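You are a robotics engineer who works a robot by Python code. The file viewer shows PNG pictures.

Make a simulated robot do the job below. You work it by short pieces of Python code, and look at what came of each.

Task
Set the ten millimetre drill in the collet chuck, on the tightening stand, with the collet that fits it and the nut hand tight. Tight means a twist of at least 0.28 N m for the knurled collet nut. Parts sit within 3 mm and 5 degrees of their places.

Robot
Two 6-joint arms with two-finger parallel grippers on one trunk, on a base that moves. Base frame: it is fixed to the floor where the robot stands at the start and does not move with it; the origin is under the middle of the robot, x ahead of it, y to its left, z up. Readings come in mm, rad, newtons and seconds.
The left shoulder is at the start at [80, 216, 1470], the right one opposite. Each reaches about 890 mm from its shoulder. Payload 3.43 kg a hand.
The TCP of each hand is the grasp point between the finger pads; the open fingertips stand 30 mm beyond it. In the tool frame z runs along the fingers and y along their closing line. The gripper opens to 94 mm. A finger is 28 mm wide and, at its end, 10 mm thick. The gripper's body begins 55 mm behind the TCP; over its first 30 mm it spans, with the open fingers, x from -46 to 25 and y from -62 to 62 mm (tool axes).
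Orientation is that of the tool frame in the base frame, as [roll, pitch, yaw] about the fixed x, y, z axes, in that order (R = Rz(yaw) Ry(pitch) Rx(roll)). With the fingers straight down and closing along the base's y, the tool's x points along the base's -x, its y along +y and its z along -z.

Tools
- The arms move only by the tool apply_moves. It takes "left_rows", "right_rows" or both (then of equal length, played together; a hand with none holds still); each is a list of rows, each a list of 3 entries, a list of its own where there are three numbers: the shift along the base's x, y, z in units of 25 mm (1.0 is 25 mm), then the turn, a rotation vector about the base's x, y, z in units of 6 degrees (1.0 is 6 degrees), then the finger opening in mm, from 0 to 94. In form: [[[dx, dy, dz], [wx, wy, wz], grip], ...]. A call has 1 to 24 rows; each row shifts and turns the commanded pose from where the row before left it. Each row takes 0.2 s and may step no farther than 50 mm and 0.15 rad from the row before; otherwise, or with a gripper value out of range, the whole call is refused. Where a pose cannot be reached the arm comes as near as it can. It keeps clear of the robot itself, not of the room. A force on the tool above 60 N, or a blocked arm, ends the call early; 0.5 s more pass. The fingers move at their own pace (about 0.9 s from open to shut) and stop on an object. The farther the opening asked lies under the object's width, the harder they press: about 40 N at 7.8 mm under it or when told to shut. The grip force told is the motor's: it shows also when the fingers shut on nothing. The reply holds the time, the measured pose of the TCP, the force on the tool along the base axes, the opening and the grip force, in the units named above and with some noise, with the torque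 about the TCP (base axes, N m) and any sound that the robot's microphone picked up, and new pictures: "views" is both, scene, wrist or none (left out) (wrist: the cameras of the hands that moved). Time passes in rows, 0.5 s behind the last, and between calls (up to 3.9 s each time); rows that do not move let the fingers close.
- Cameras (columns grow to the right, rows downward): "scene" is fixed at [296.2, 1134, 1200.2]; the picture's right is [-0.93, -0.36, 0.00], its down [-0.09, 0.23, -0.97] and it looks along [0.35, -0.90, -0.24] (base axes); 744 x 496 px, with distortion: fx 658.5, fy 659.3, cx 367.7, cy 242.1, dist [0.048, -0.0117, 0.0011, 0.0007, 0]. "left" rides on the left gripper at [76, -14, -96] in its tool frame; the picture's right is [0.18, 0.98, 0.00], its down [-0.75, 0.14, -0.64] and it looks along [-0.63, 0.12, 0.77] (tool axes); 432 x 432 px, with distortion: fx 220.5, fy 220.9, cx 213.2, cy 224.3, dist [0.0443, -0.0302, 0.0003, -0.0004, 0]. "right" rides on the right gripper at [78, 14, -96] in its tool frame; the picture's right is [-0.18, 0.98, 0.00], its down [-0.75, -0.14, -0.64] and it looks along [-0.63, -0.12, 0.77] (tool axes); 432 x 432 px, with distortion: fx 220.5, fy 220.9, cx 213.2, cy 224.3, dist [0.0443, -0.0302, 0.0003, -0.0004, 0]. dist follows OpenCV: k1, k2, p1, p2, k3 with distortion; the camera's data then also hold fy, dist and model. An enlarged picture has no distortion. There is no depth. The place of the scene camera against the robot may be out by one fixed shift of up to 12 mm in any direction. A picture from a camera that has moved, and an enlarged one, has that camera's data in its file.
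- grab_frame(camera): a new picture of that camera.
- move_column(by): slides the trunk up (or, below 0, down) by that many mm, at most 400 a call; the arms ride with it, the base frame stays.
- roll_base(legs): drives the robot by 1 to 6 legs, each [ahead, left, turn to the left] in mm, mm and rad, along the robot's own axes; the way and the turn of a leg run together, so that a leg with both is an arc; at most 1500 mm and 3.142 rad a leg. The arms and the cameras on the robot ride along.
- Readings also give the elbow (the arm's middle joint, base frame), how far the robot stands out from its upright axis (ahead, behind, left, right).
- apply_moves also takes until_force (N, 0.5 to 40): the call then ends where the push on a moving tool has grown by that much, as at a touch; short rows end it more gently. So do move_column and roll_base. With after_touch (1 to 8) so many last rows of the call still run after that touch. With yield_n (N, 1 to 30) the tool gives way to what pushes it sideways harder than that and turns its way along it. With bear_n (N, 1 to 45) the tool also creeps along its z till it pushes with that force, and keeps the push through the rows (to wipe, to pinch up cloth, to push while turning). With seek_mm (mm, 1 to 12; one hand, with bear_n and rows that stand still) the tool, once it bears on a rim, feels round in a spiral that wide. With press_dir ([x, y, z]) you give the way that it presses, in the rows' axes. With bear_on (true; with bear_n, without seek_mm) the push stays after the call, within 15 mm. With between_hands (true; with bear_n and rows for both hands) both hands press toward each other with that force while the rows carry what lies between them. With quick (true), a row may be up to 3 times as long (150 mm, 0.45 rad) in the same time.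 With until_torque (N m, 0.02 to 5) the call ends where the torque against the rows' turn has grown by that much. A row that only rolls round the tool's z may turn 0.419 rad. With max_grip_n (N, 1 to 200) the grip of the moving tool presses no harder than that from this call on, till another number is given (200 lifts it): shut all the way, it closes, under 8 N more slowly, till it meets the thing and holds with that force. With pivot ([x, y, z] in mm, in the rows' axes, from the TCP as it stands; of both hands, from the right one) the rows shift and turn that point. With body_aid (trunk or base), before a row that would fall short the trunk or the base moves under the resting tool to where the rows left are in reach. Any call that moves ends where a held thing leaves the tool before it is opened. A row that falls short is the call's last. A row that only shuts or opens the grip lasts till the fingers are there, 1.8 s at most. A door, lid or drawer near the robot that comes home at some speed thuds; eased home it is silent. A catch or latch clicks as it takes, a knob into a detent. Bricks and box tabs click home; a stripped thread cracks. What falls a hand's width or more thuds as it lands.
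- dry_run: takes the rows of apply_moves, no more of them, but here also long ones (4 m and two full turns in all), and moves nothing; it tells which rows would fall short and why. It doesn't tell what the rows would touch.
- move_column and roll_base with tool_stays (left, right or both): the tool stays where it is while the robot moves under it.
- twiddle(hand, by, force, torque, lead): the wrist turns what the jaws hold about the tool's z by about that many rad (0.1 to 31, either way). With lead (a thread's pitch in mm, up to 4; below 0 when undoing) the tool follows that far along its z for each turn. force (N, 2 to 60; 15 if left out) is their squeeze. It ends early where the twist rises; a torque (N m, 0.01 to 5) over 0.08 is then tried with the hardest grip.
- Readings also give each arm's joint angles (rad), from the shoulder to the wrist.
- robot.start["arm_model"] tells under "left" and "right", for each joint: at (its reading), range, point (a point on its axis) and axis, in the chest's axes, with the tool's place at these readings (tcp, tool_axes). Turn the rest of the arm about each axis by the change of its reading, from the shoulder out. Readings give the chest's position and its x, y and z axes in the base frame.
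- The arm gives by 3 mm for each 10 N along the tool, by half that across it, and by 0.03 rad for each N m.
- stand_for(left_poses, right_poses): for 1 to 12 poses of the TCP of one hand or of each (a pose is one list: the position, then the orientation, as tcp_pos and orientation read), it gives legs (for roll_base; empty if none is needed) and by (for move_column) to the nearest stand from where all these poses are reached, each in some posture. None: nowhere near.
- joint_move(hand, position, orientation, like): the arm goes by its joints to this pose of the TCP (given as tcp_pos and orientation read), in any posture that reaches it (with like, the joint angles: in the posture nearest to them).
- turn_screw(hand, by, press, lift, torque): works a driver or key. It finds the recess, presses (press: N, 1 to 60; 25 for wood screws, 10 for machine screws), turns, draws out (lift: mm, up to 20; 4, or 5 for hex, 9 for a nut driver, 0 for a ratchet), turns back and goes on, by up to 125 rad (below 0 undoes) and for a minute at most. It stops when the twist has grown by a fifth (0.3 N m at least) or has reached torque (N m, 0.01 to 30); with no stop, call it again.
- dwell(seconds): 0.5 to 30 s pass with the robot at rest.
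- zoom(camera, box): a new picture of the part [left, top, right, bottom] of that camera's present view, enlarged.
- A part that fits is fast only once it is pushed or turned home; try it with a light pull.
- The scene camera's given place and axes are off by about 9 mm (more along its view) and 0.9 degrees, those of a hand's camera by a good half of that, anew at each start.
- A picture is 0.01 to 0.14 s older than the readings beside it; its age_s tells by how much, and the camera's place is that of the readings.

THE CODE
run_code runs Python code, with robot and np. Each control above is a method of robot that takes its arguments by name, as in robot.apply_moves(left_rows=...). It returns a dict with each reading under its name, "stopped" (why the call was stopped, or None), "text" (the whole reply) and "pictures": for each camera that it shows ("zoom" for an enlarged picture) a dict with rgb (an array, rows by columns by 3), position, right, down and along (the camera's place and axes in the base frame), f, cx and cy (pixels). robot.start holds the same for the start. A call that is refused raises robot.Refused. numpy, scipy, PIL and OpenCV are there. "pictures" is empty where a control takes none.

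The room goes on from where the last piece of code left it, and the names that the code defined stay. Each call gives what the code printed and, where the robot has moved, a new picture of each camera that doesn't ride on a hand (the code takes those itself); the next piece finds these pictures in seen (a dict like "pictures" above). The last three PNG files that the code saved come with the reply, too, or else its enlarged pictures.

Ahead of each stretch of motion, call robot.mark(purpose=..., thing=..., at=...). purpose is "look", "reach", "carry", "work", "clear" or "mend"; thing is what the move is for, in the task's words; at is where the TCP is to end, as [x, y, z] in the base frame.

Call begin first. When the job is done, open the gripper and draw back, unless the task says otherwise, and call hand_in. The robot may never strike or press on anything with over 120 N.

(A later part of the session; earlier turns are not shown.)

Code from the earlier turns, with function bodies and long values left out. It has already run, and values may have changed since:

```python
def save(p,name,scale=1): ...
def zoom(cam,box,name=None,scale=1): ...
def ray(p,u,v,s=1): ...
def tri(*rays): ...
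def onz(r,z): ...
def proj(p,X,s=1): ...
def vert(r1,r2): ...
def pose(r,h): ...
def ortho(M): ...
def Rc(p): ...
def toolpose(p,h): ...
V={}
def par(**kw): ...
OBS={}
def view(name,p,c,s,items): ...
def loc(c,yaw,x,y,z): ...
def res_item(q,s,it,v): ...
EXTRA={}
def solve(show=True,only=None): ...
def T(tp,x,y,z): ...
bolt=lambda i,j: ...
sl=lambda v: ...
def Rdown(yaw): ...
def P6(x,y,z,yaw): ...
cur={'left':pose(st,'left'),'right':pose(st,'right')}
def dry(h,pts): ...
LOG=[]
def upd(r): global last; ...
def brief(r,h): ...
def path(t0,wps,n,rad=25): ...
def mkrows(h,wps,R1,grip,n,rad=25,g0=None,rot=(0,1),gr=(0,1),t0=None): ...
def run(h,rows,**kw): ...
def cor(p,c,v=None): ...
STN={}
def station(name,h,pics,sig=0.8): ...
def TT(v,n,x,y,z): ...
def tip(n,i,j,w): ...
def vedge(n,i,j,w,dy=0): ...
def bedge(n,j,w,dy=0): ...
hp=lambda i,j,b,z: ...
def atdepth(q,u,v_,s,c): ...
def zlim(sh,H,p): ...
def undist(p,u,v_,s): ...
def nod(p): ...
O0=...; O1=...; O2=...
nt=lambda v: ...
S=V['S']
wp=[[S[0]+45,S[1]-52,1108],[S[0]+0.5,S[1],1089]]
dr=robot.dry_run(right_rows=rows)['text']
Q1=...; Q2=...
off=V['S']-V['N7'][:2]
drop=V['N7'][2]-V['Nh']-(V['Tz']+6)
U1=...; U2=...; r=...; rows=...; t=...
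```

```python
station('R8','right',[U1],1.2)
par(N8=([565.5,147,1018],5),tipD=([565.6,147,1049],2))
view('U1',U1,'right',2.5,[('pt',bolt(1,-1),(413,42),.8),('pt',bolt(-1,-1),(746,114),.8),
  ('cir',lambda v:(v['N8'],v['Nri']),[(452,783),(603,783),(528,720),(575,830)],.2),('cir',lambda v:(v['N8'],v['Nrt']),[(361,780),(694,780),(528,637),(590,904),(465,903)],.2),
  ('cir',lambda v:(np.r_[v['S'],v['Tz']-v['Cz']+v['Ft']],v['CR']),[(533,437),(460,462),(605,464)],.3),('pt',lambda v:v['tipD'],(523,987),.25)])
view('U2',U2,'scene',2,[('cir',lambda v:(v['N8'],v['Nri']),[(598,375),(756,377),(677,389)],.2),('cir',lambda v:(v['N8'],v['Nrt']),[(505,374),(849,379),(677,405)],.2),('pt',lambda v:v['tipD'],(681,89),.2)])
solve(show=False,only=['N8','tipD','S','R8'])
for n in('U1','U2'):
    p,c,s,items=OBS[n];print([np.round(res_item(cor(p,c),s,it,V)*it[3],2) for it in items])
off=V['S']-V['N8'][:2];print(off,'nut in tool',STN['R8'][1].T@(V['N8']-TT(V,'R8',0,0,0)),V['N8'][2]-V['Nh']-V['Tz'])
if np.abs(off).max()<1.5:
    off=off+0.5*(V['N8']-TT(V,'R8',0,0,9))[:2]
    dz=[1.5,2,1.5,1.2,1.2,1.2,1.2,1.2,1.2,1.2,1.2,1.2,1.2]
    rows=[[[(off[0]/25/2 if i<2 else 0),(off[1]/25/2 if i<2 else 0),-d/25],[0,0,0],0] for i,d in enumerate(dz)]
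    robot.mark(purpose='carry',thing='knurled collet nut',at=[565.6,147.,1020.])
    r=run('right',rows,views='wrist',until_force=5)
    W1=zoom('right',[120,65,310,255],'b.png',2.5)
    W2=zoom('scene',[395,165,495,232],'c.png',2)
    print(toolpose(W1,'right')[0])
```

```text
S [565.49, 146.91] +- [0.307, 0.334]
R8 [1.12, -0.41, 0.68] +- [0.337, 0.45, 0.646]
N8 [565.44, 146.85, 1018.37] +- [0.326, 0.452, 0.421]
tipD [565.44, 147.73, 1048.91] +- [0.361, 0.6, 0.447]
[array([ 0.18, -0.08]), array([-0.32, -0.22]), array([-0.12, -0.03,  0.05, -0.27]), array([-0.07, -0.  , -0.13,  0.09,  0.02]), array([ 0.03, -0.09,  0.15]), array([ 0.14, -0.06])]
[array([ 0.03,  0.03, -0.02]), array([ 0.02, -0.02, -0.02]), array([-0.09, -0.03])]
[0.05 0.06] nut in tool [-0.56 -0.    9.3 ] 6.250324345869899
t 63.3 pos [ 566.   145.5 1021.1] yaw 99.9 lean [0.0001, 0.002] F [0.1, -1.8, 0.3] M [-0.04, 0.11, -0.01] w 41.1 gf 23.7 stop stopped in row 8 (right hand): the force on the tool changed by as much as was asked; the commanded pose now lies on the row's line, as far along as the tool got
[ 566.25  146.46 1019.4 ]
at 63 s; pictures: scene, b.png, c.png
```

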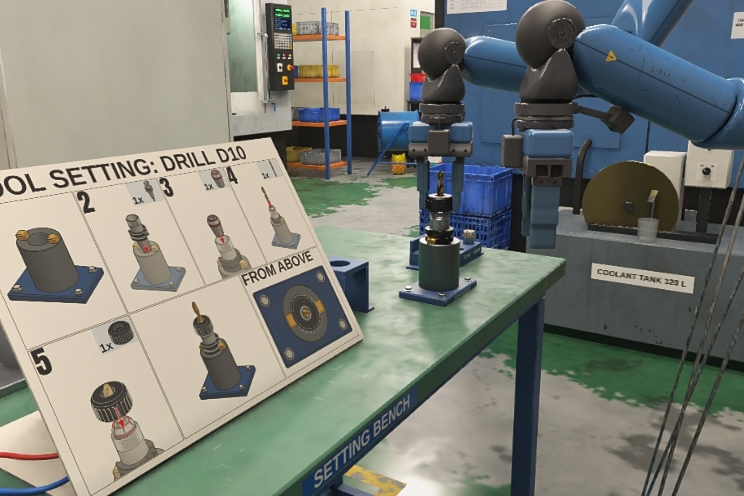

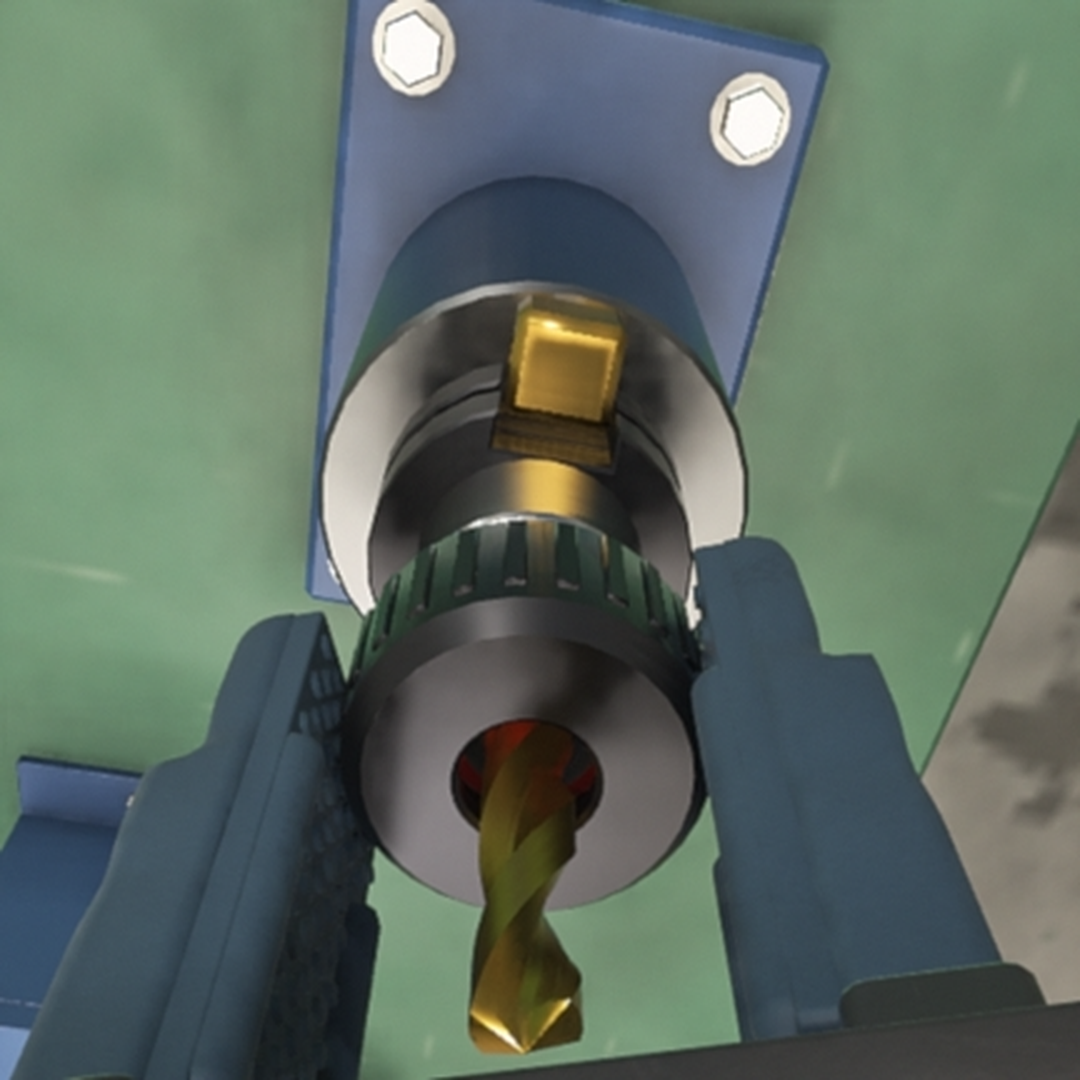

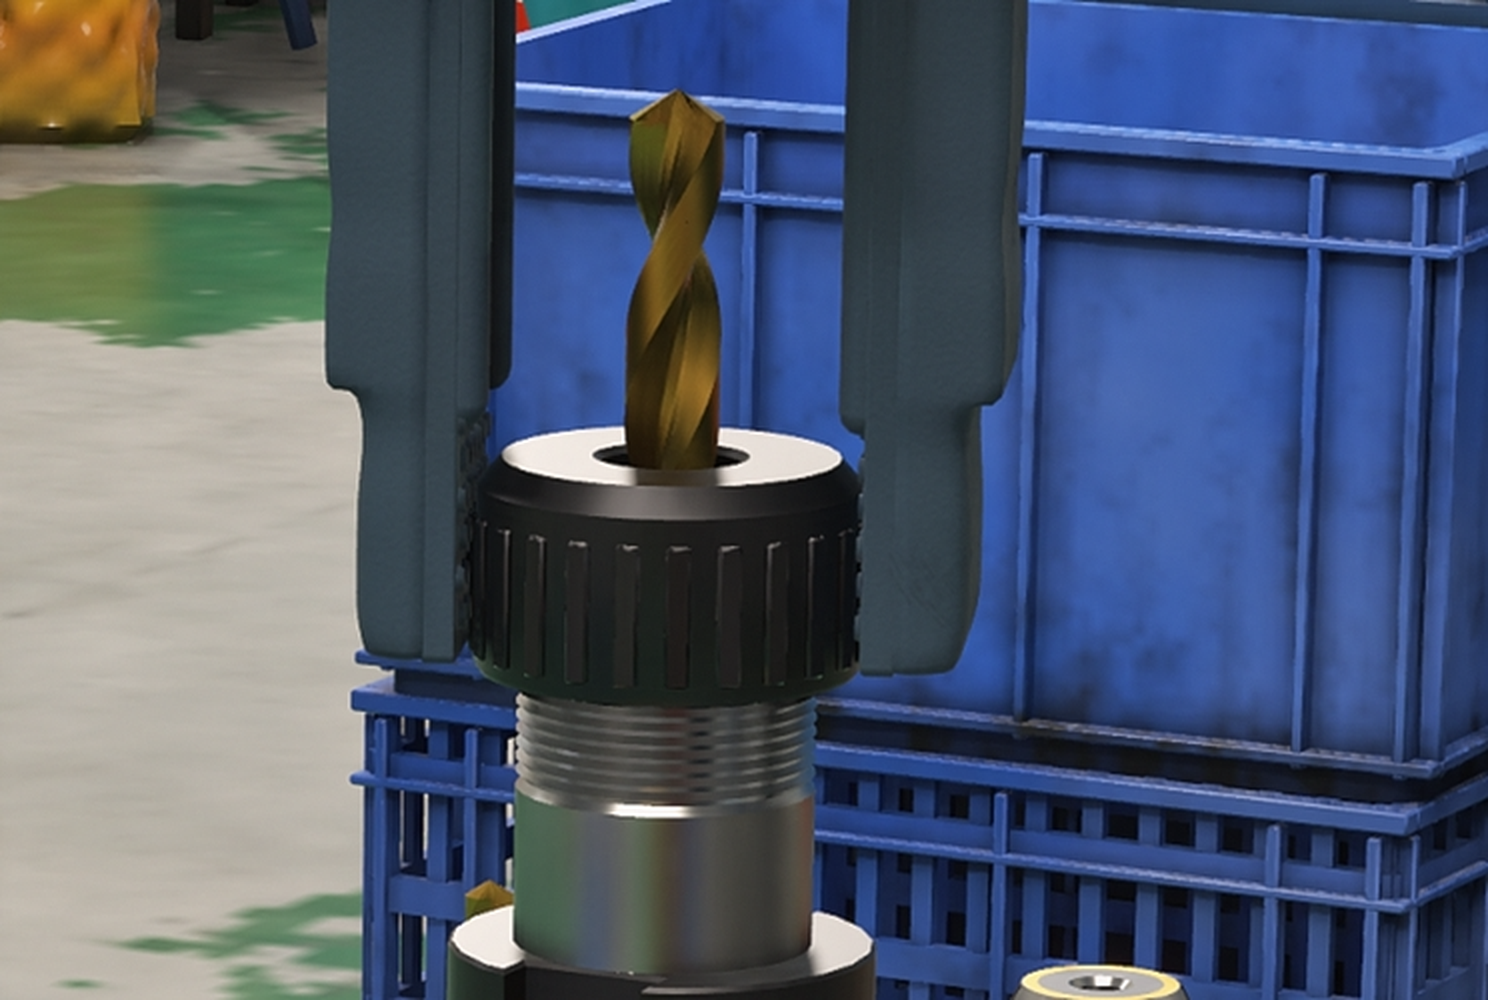

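```python
robot.mark(purpose='work',thing='knurled collet nut',at=[565.6,147.,1015.])
a=[0.15,0.28]+[0.33]*9+[0.2]
rows=[[[0,0,0],[0,0,-x/np.radians(6)],0] for x in a]
r=run('right',rows,views='wrist',bear_n=4,until_torque=0.25);print(r['text'])
X1=zoom('right',[120,65,310,255],'b.png',2)
X2=zoom('scene',[395,165,495,232],'c.png',2)
```

```text
t 66.2 pos [ 567.9  147.2 1018.9] yaw -106.4 lean [0.0011, 0.0018] F [2.0, 3.3, 2.7] M [-0.02, 0.08, 0.05] w 41.1 gf 24.1 stop None
time: 66.2
left_tcp_pos: [388.1, 355.1, 1030.8]
left_orientation: [3.14, 0.002, -2.849]
left_wrist_force: [-0.3, -0.8, -0.5]
left_moment: [0.01, 0.03, -0.05]
left_grip_width: 51.7
left_finger_force: 0.1
left_joint angles: [0.255, -0.019, 0.0, 2.007, -0.003, -1.986, -0.164]
left_elbow: [113.2, 219.4, 1140.1]
right_tcp_pos: [567.9, 147.2, 1018.9]
right_orientation: [3.141, -0.002, 1.284]
right_wrist_force: [2.0, 3.3, 2.7]
right_moment: [-0.02, 0.08, 0.05]
right_grip_width: 41.1
right_finger_force: 24.1
right_joint angles: [-0.543, 0.527, 0.0, 1.204, 0.0, -1.728, 2.599]
right_elbow: [330.7, -68.0, 1209.4]
right joints allow a turn about the tool's z of: [0.349, -5.585]
trunk travel left (down, up): [-836.0, 4.0]
robot x, y, heading: [50.3, -20.7, 0.203]
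stands out: [612.0, 392.0, 351.0, 330.0]
chest position: [51.4, -20.1, 1504.7]
chest axes: [[0.9797, 0.2003, -0.0002], [-0.2003, 0.9797, -0.0004], [0.0001, 0.0004, 1.0]]
at 66 s; pictures: scene, b.png, c.png
```

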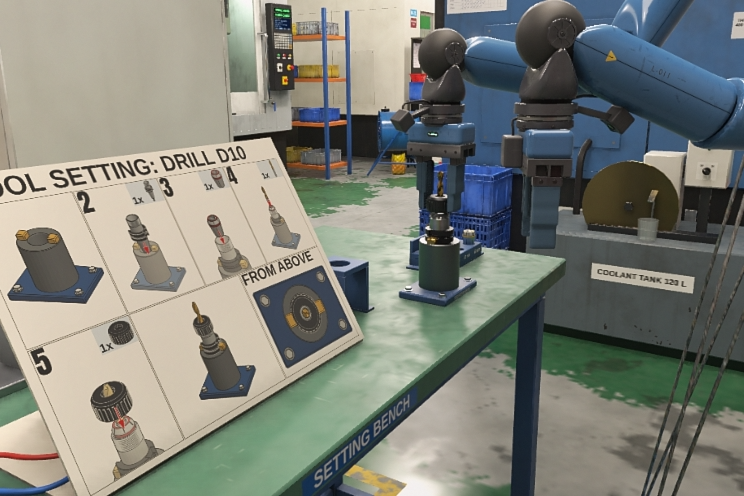

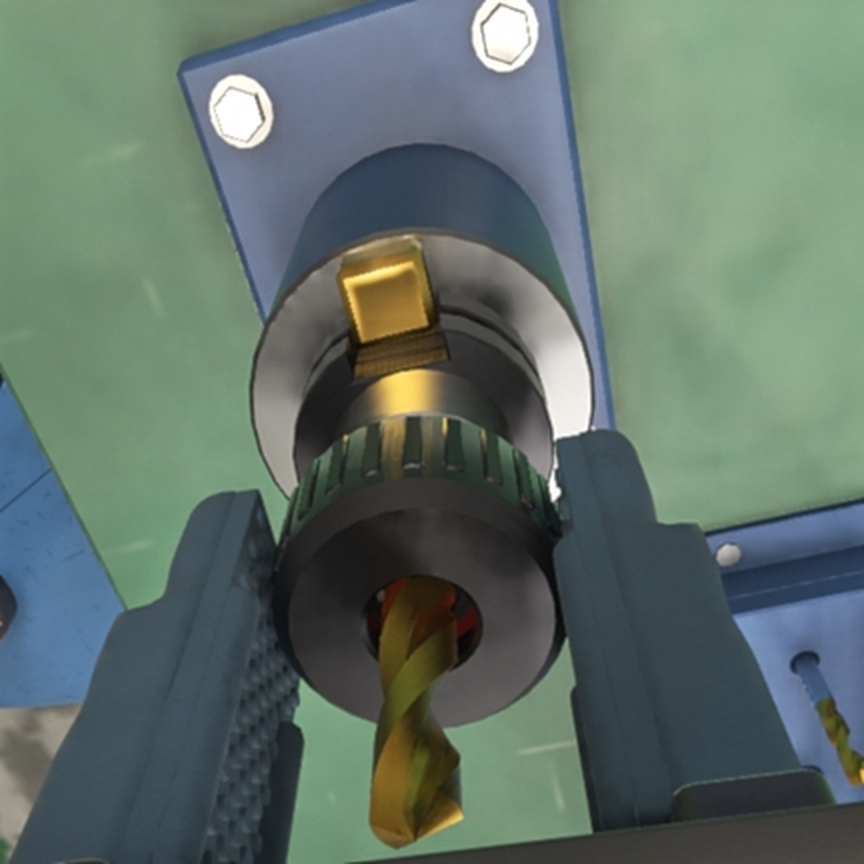

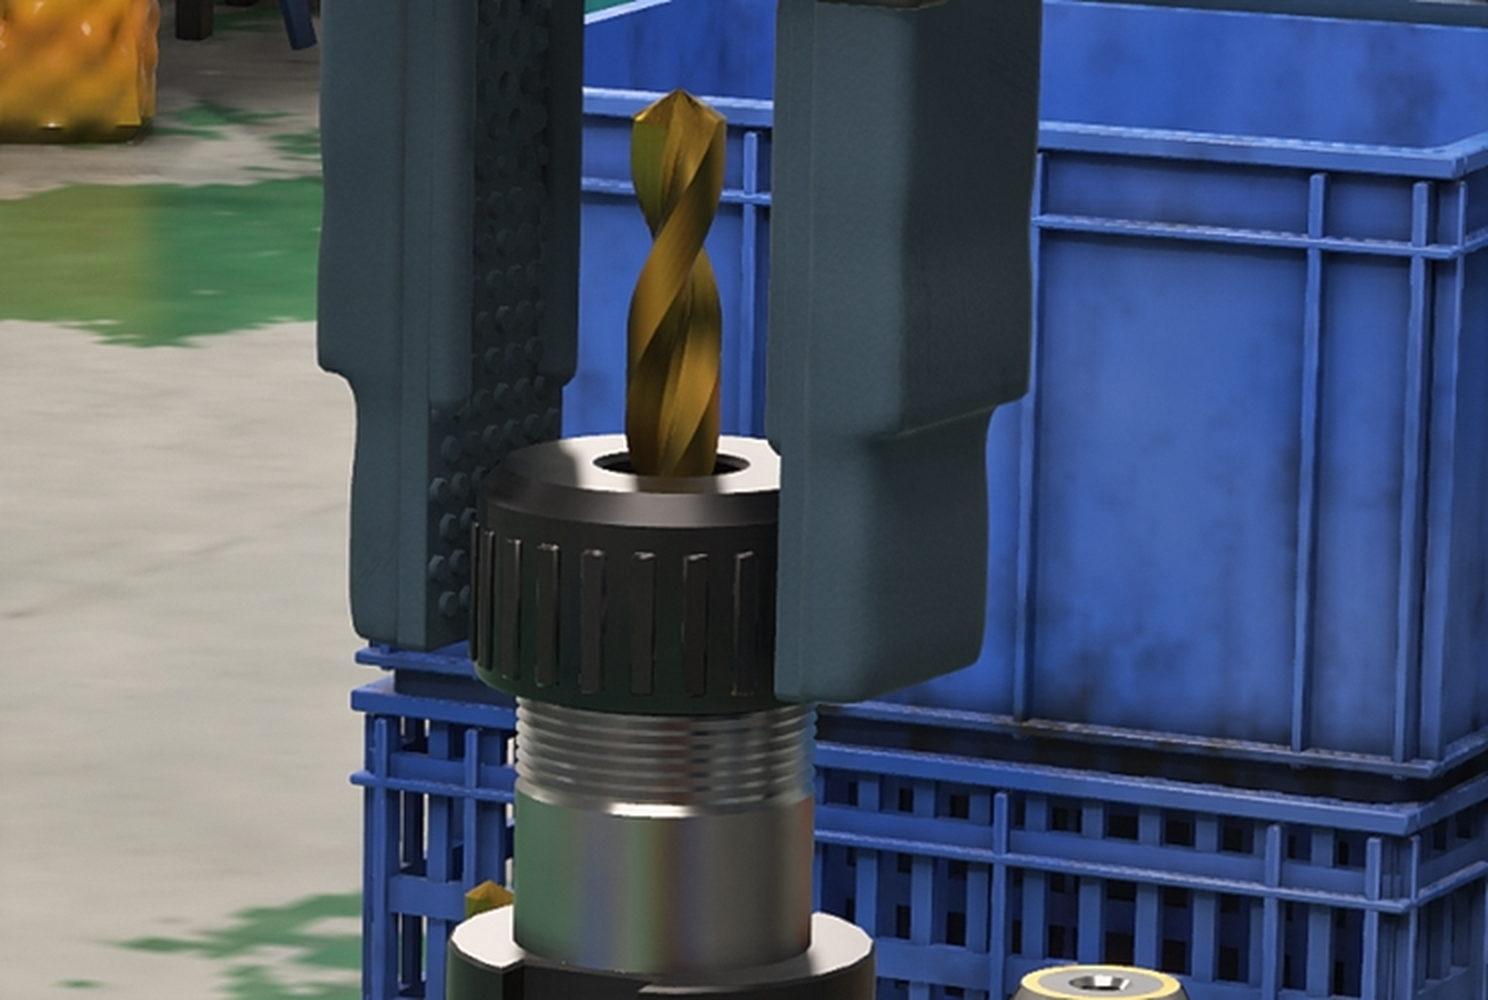

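```python
robot.mark(purpose='work',thing='knurled collet nut',at=[565.6,147.,1013.])
r=upd(robot.twiddle(hand='right',by=31,force=18,torque=0.45,lead=1.5));print(r['text'])
Y1=zoom('right',[120,65,310,255],'b.png',2)
Y2=zoom('scene',[395,165,495,232],'c.png',2)
```

```text
time: 123.5
left_tcp_pos: [388.2, 354.9, 1030.8]
left_orientation: [3.14, 0.002, -2.849]
left_wrist_force: [0.2, -0.2, 0.0]
left_mean force: [0.33, -0.08, -0.11]
left_moment: [0.01, 0.01, -0.03]
left_grip_width: 51.7
left_finger_force: 0.1
left_joint angles: [0.255, -0.019, 0.0, 2.007, -0.003, -1.986, -0.164]
left_elbow: [113.2, 219.4, 1140.1]
right_tcp_pos: [565.6, 146.8, 1014.0]
right_orientation: [3.134, -0.002, 1.284]
right_wrist_force: [-0.4, -0.3, -0.1]
right_mean force: [-0.26, 0.19, 0.34]
right_moment: [0.02, -0.01, -0.04]
right_grip_width: 62.8
right_finger_force: 0.1
right_joint angles: [-0.545, 0.525, 0.0, 1.192, -0.005, -1.712, 2.602]
right_elbow: [331.1, -69.5, 1209.3]
trunk travel left (down, up): [-836.0, 4.0]
robot x, y, heading: [50.3, -20.7, 0.203]
stands out: [611.0, 392.0, 351.0, 330.0]
chest position: [51.6, -20.4, 1504.7]
chest axes: [[0.9797, 0.2003, -0.0003], [-0.2003, 0.9797, -0.0001], [0.0002, 0.0002, 1.0]]
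fingers rolled: 21.991
strokes: 8
at 124 s; pictures: scene, b.png, c.png
```

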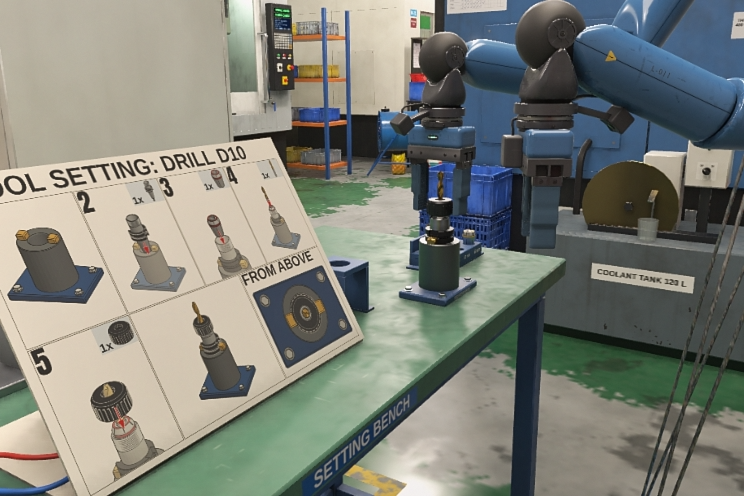

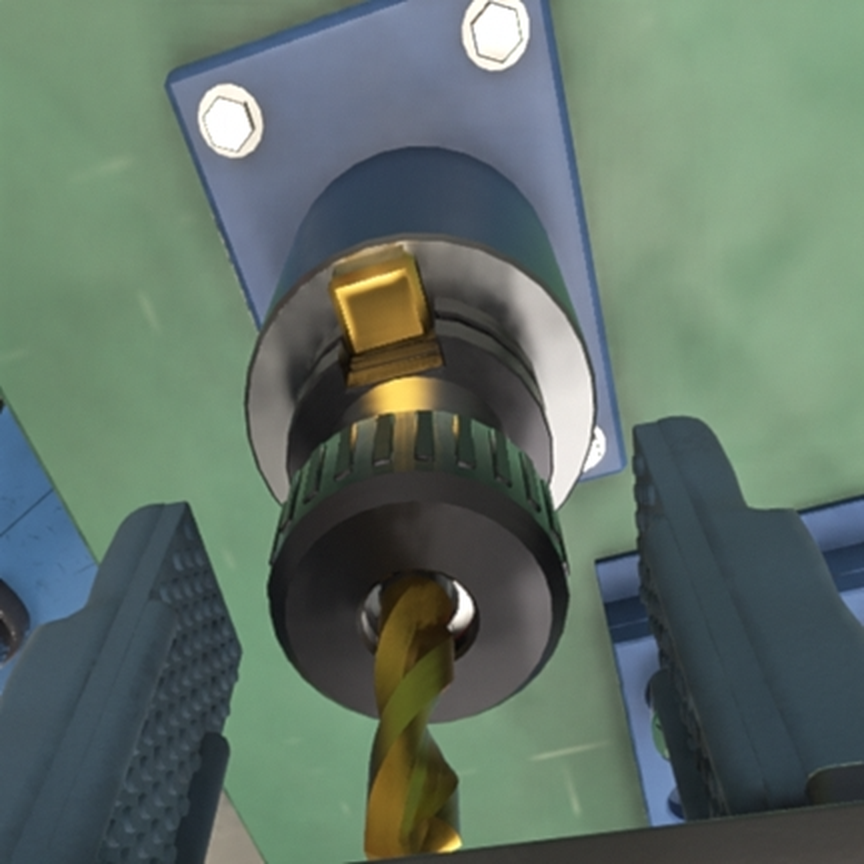

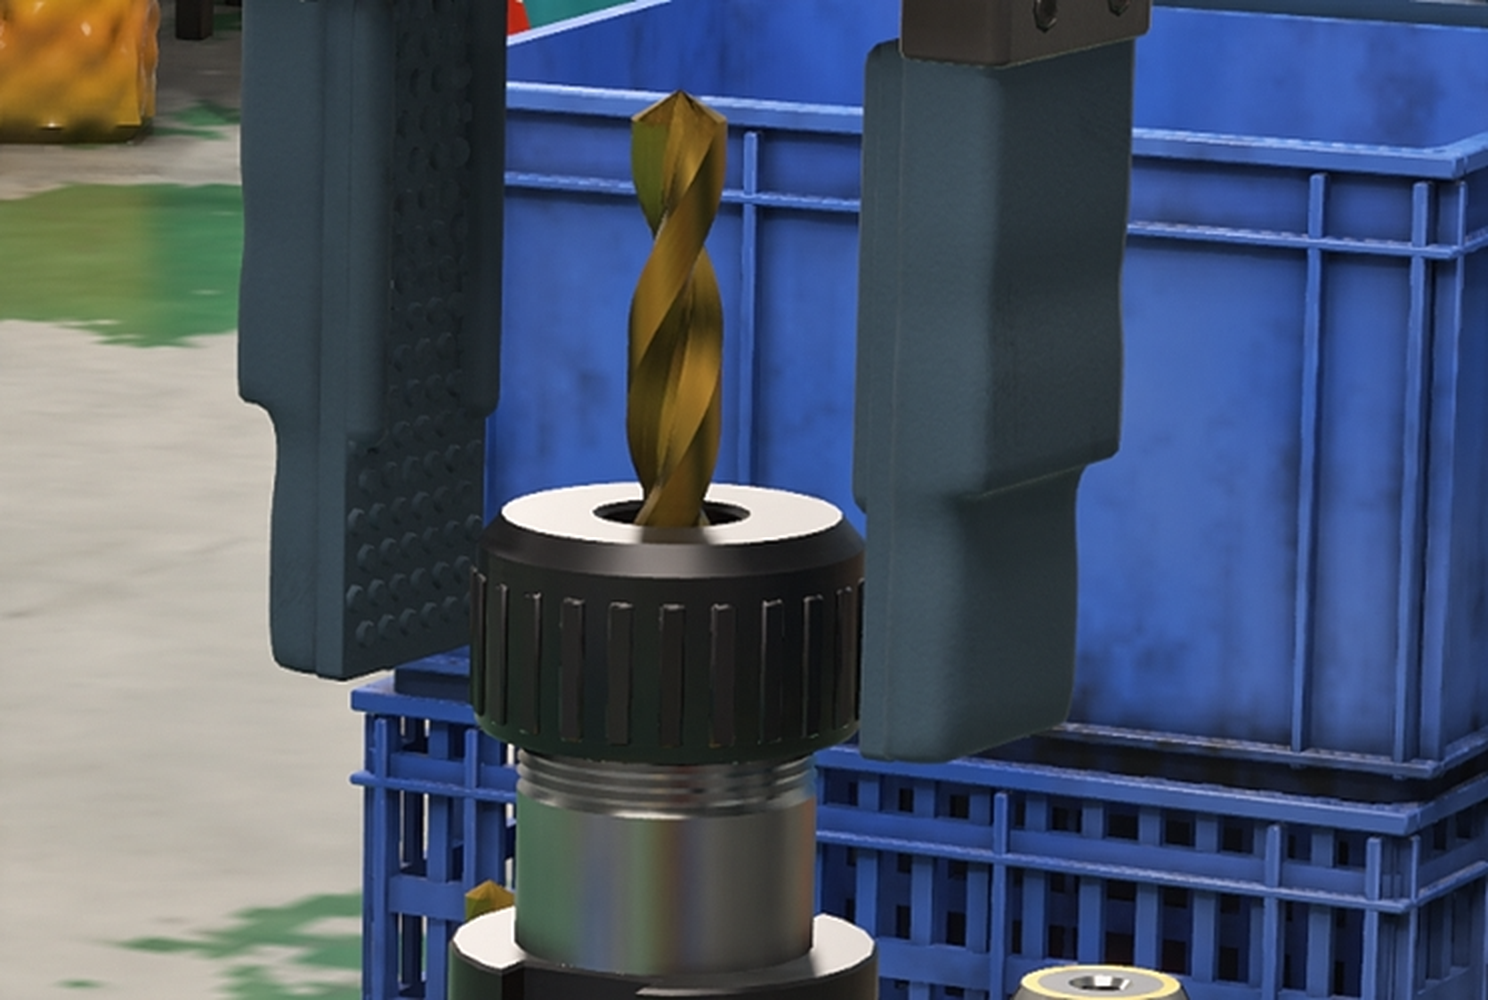

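```python
robot.mark(purpose='work',thing='knurled collet nut',at=[565.6,147.,1013.])
r=upd(robot.twiddle(hand='right',by=15,force=18,torque=0.45,lead=1.5));print(r['text'])
Z1=zoom('right',[120,65,310,255],'b.png',2)
Z2=zoom('scene',[395,165,495,232],'c.png',2)
```

```text
time: 142.1
left_tcp_pos: [388.1, 354.9, 1030.9]
left_orientation: [3.14, 0.002, -2.849]
left_wrist_force: [0.6, 0.5, 0.1]
left_mean force: [0.02, 0.07, 0.0]
left_moment: [0.0, 0.01, -0.01]
left_grip_width: 51.7
left_finger_force: 0.1
left_joint angles: [0.253, -0.019, 0.0, 2.007, -0.003, -1.986, -0.164]
left_elbow: [113.0, 219.7, 1139.4]
right_tcp_pos: [566.5, 146.4, 1016.7]
right_orientation: [-3.141, 0.01, -2.411]
right_wrist_force: [-0.2, -0.3, 0.0]
right_mean force: [-0.16, 0.45, 0.18]
right_moment: [0.0, -0.02, 0.01]
right_grip_width: 62.7
right_finger_force: 0.0
right_joint angles: [-0.543, 0.52, 0.0, 1.206, 0.0, -1.716, 0.01]
right_elbow: [326.9, -70.6, 1205.9]
trunk travel left (down, up): [-836.0, 4.0]
robot x, y, heading: [50.3, -20.7, 0.203]
stands out: [588.0, 392.0, 351.0, 330.0]
chest position: [51.4, -20.4, 1504.7]
chest axes: [[0.9797, 0.2003, -0.0001], [-0.2003, 0.9797, -0.0002], [0.0001, 0.0002, 1.0]]
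fingers rolled: 1.501
strokes: 2
stopped: the twist at the wrist rose to the torque asked for
at 142 s; pictures: scene, b.png, c.png
```

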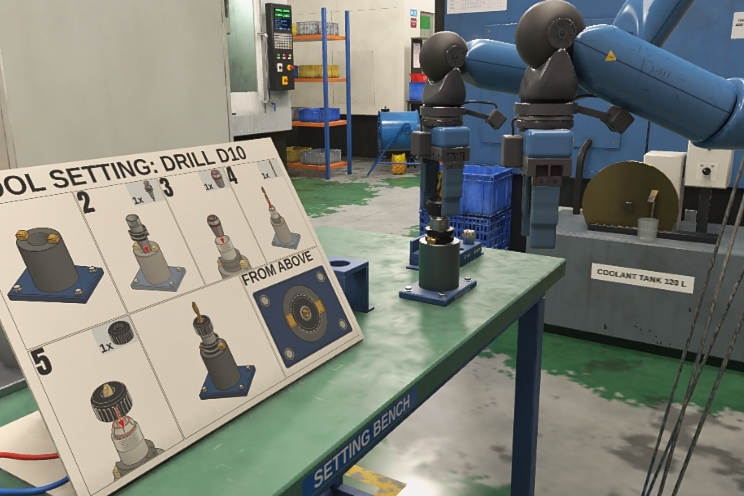

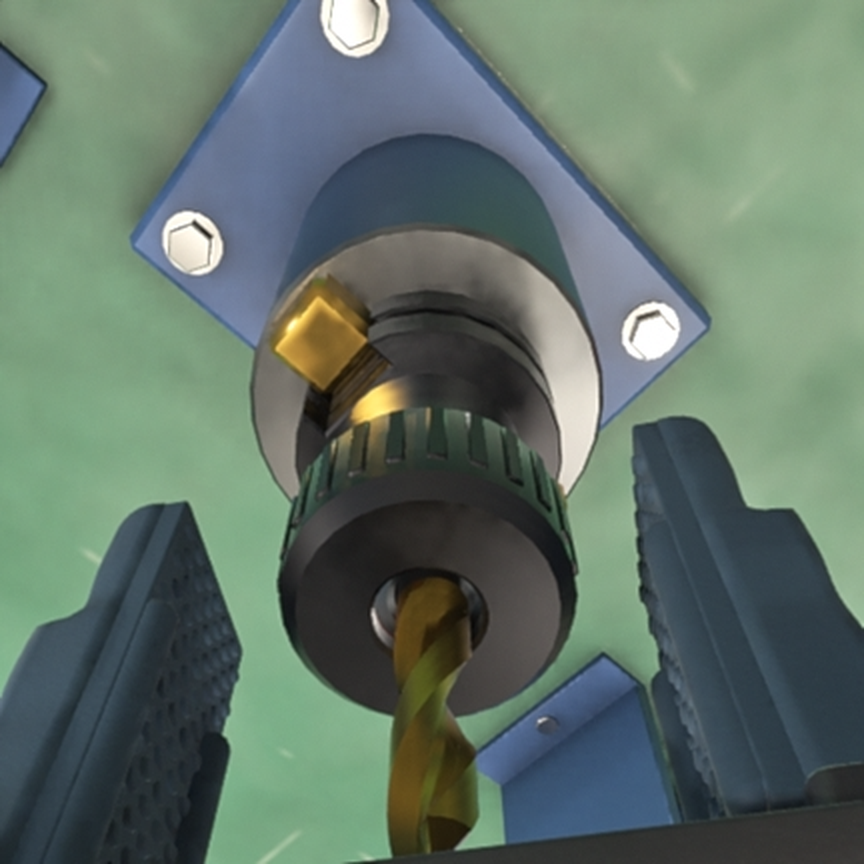

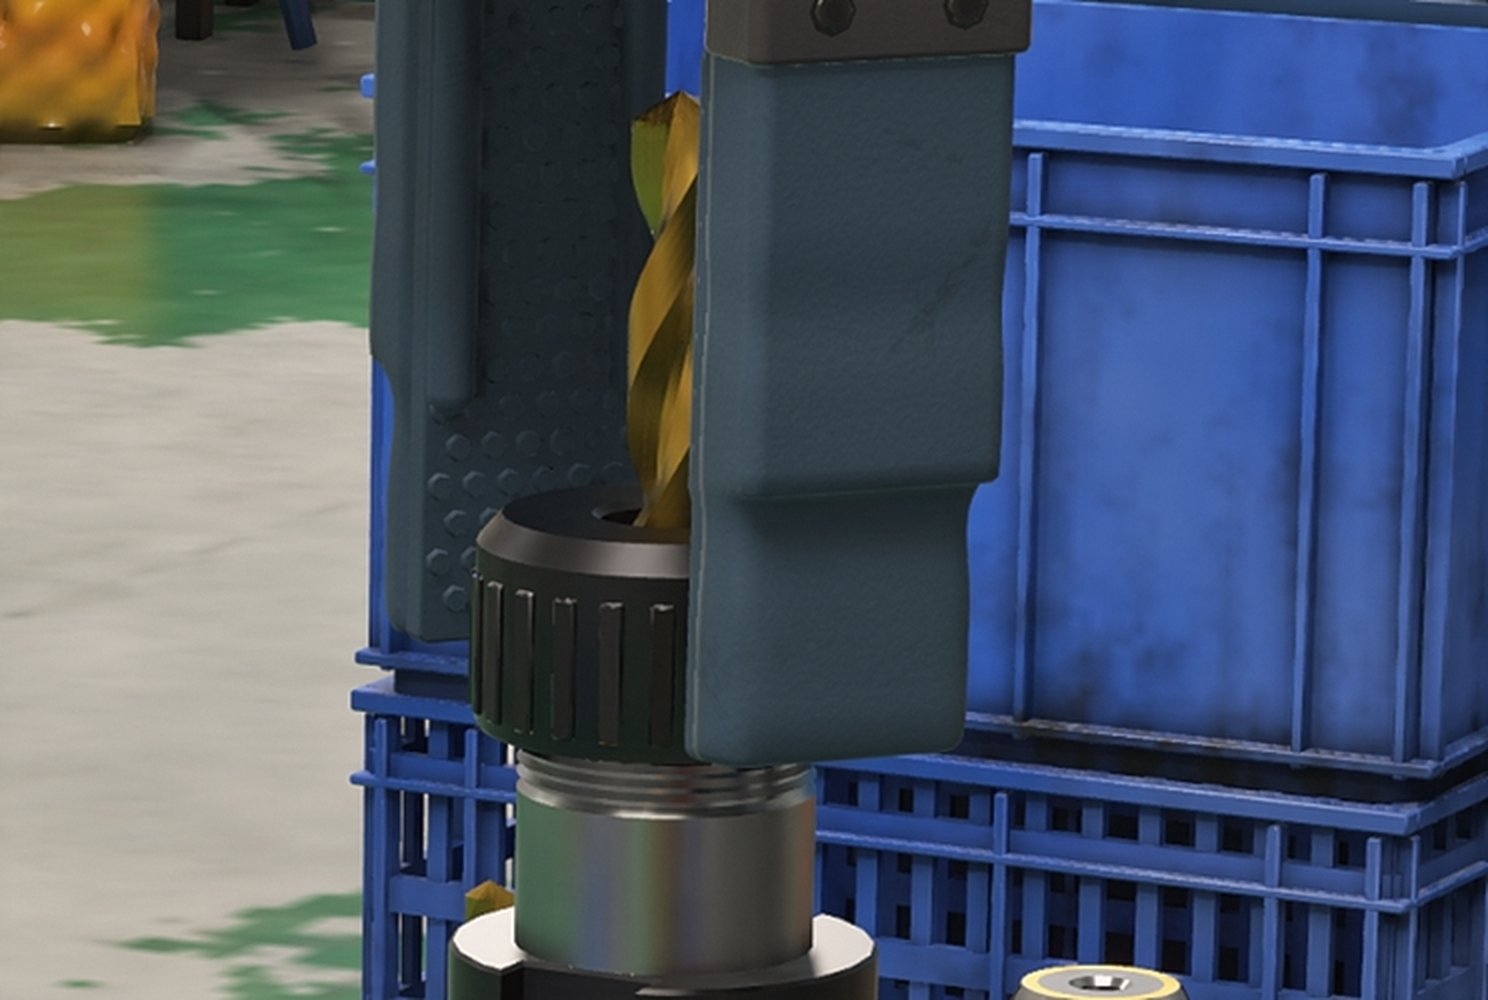

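```python
t,Rm=cur['right'];b=Rm[:,0].copy();b[2]=0;b/=np.linalg.norm(b)
tgt=t+b*135;tgt[2]=1043
rows=mkrows('right',[t+b*35+[0,0,26],tgt],None,70,7,rad=[30],g0=63,gr=(0,0.1))
dr=robot.dry_run(right_rows=rows)['text'];print(dr,tgt)
robot.mark(purpose='clear',thing='knurled collet nut',at=tgt.tolist())
if dr.startswith('every'):
    r=run('right',rows,views='wrist')
    save(r['pictures']['right'],'a.png',2)
    Z3=zoom('scene',[370,160,520,260],'b.png',2)
    Z4=zoom('scene',[300,160,540,320],'c.png',2)
print([x['text'] for x in LOG if 'sound' in x['text'].lower() or 'heard' in x['text'].lower()])
```

```text
every row is in reach [ 465.95   56.31 1043.  ]
t 144.0 pos [ 467.1   56.4 1042. ] yaw 41.9 lean [0.0078, 0.0062] F [0.2, -0.1, 0.1] M [0.02, 0.0, -0.01] w 69.7 gf 0.1 stop None
[]
at 144 s; pictures: scene, a.png, b.png, c.png
```

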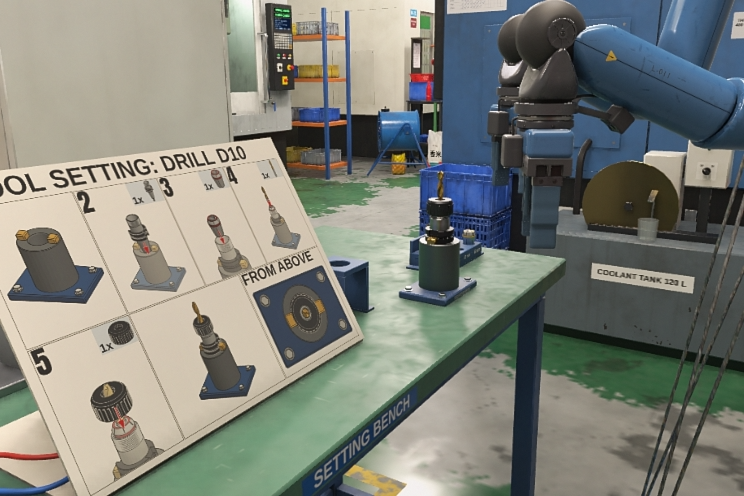

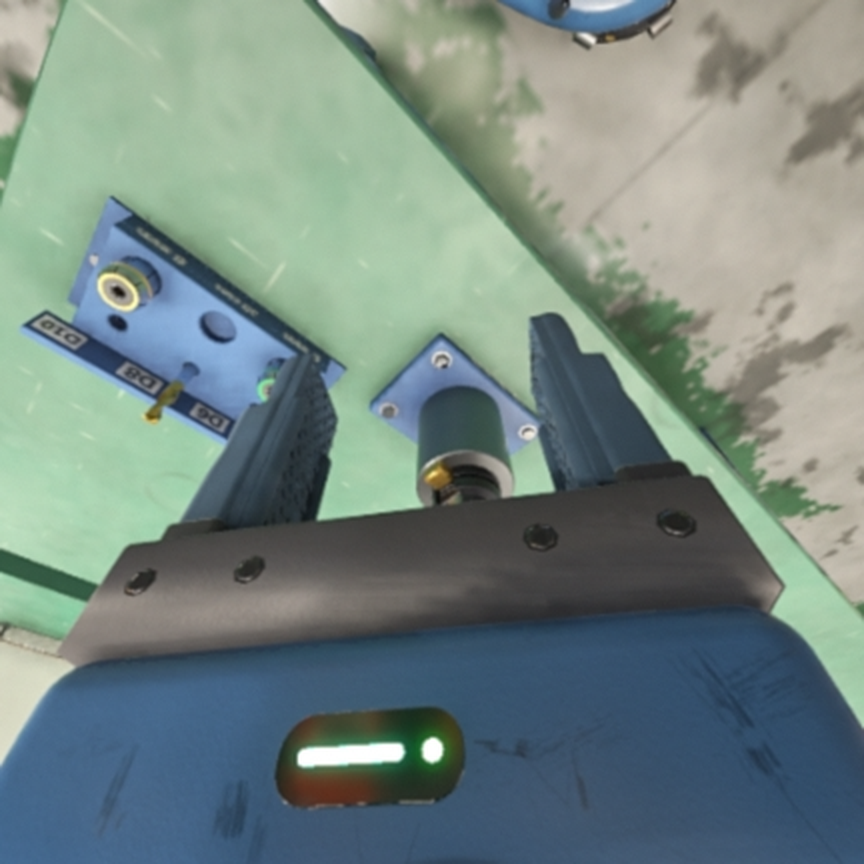

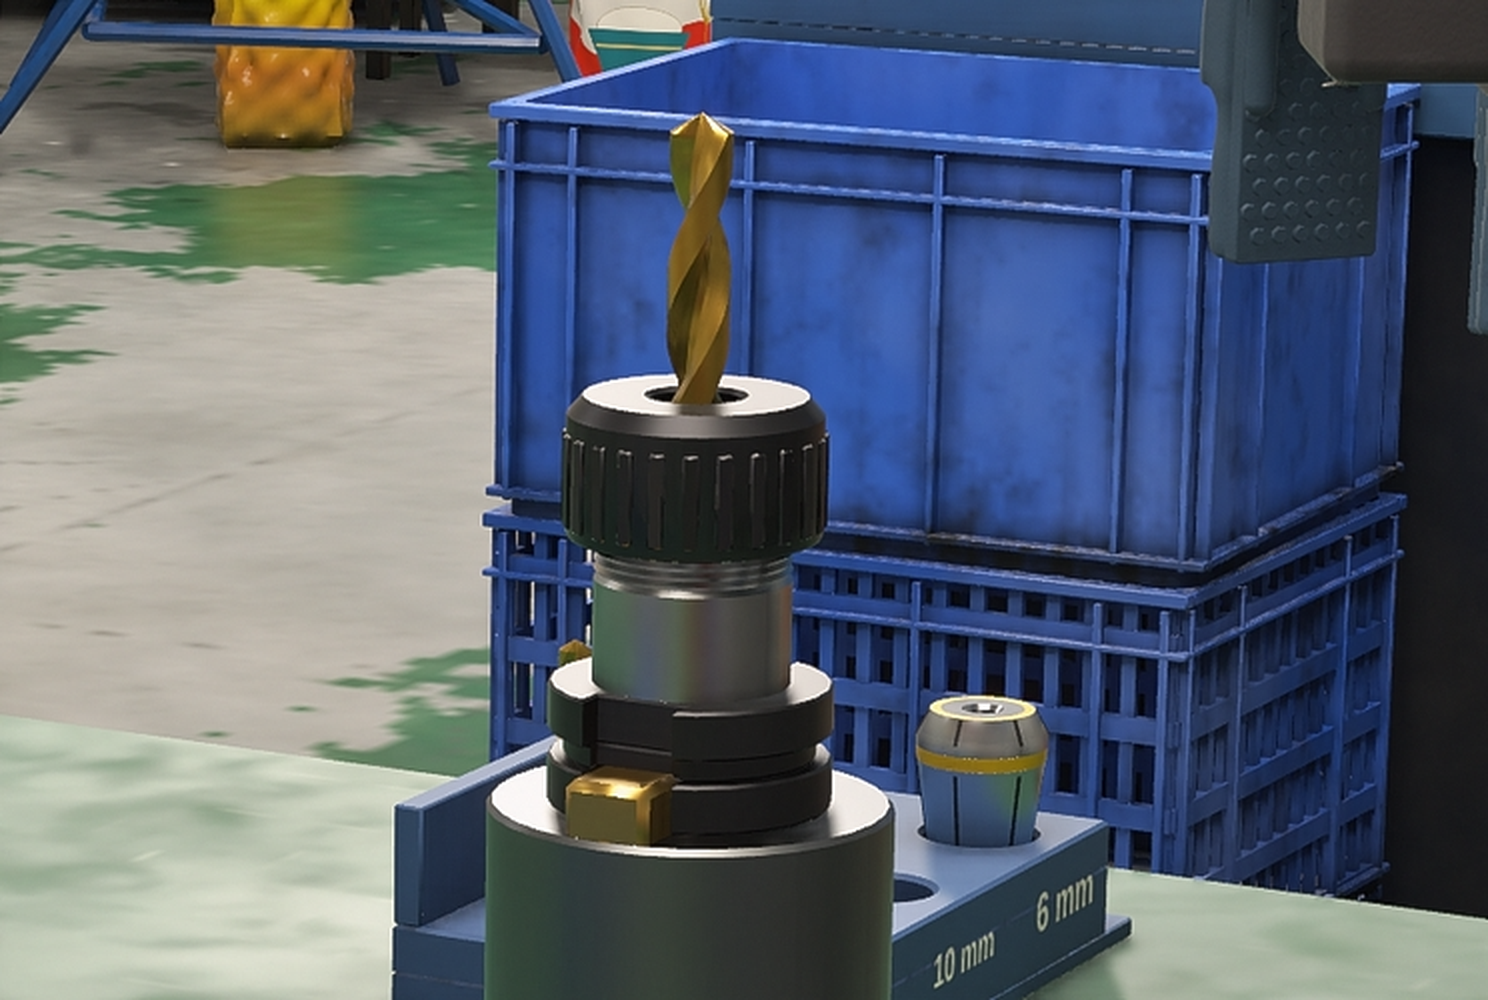

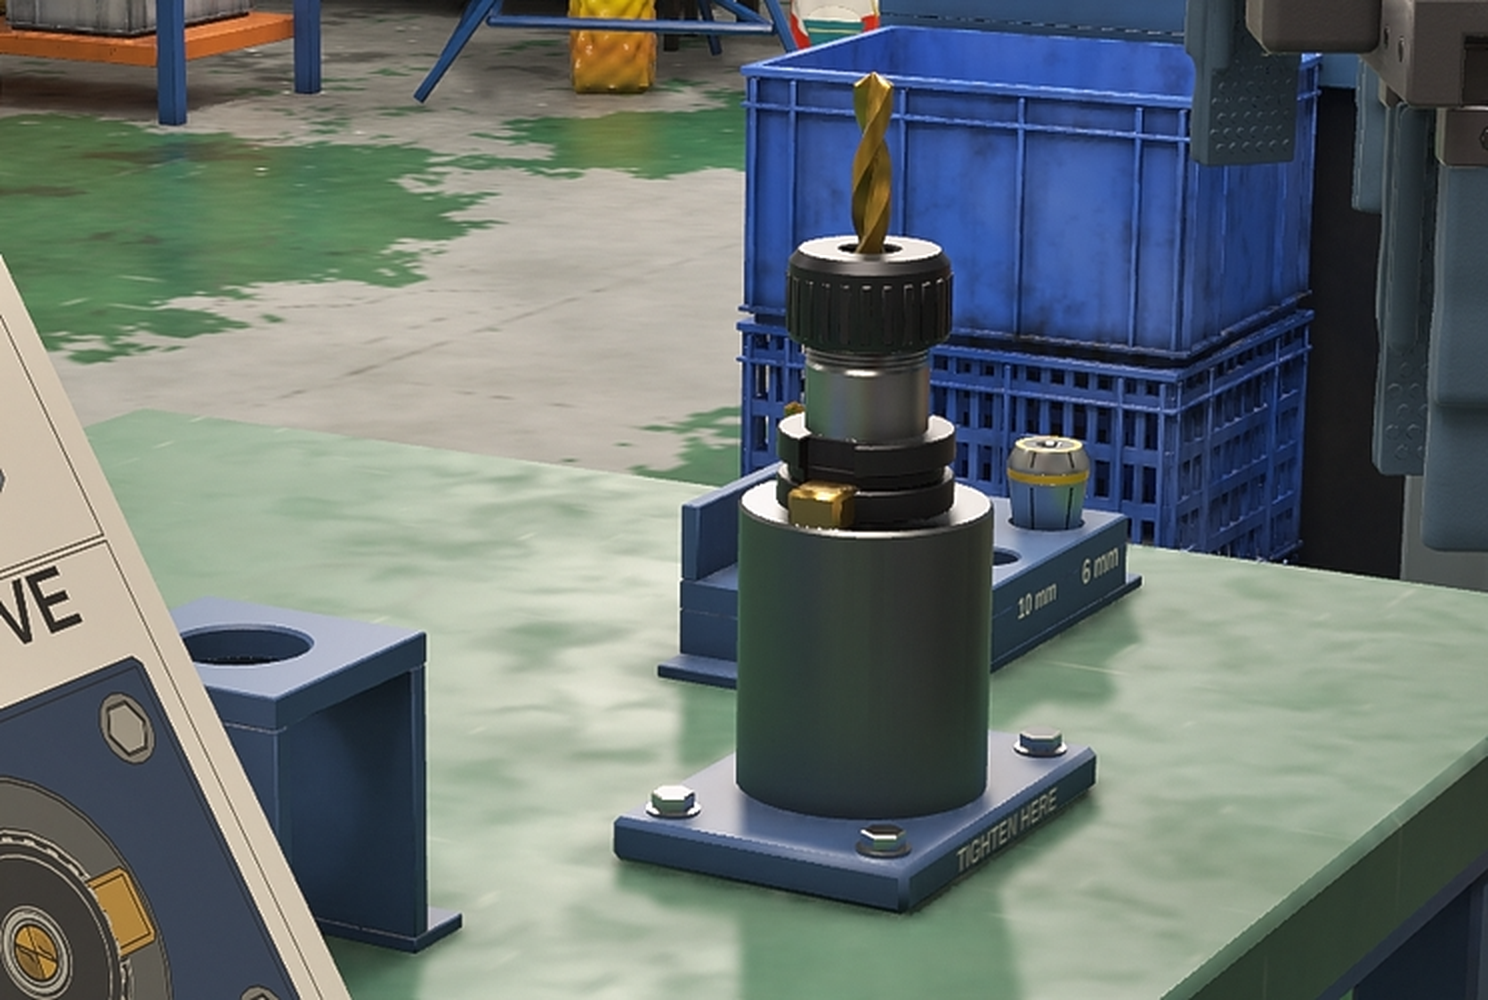

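Request:
hand_in()

```text
Handed in.
```

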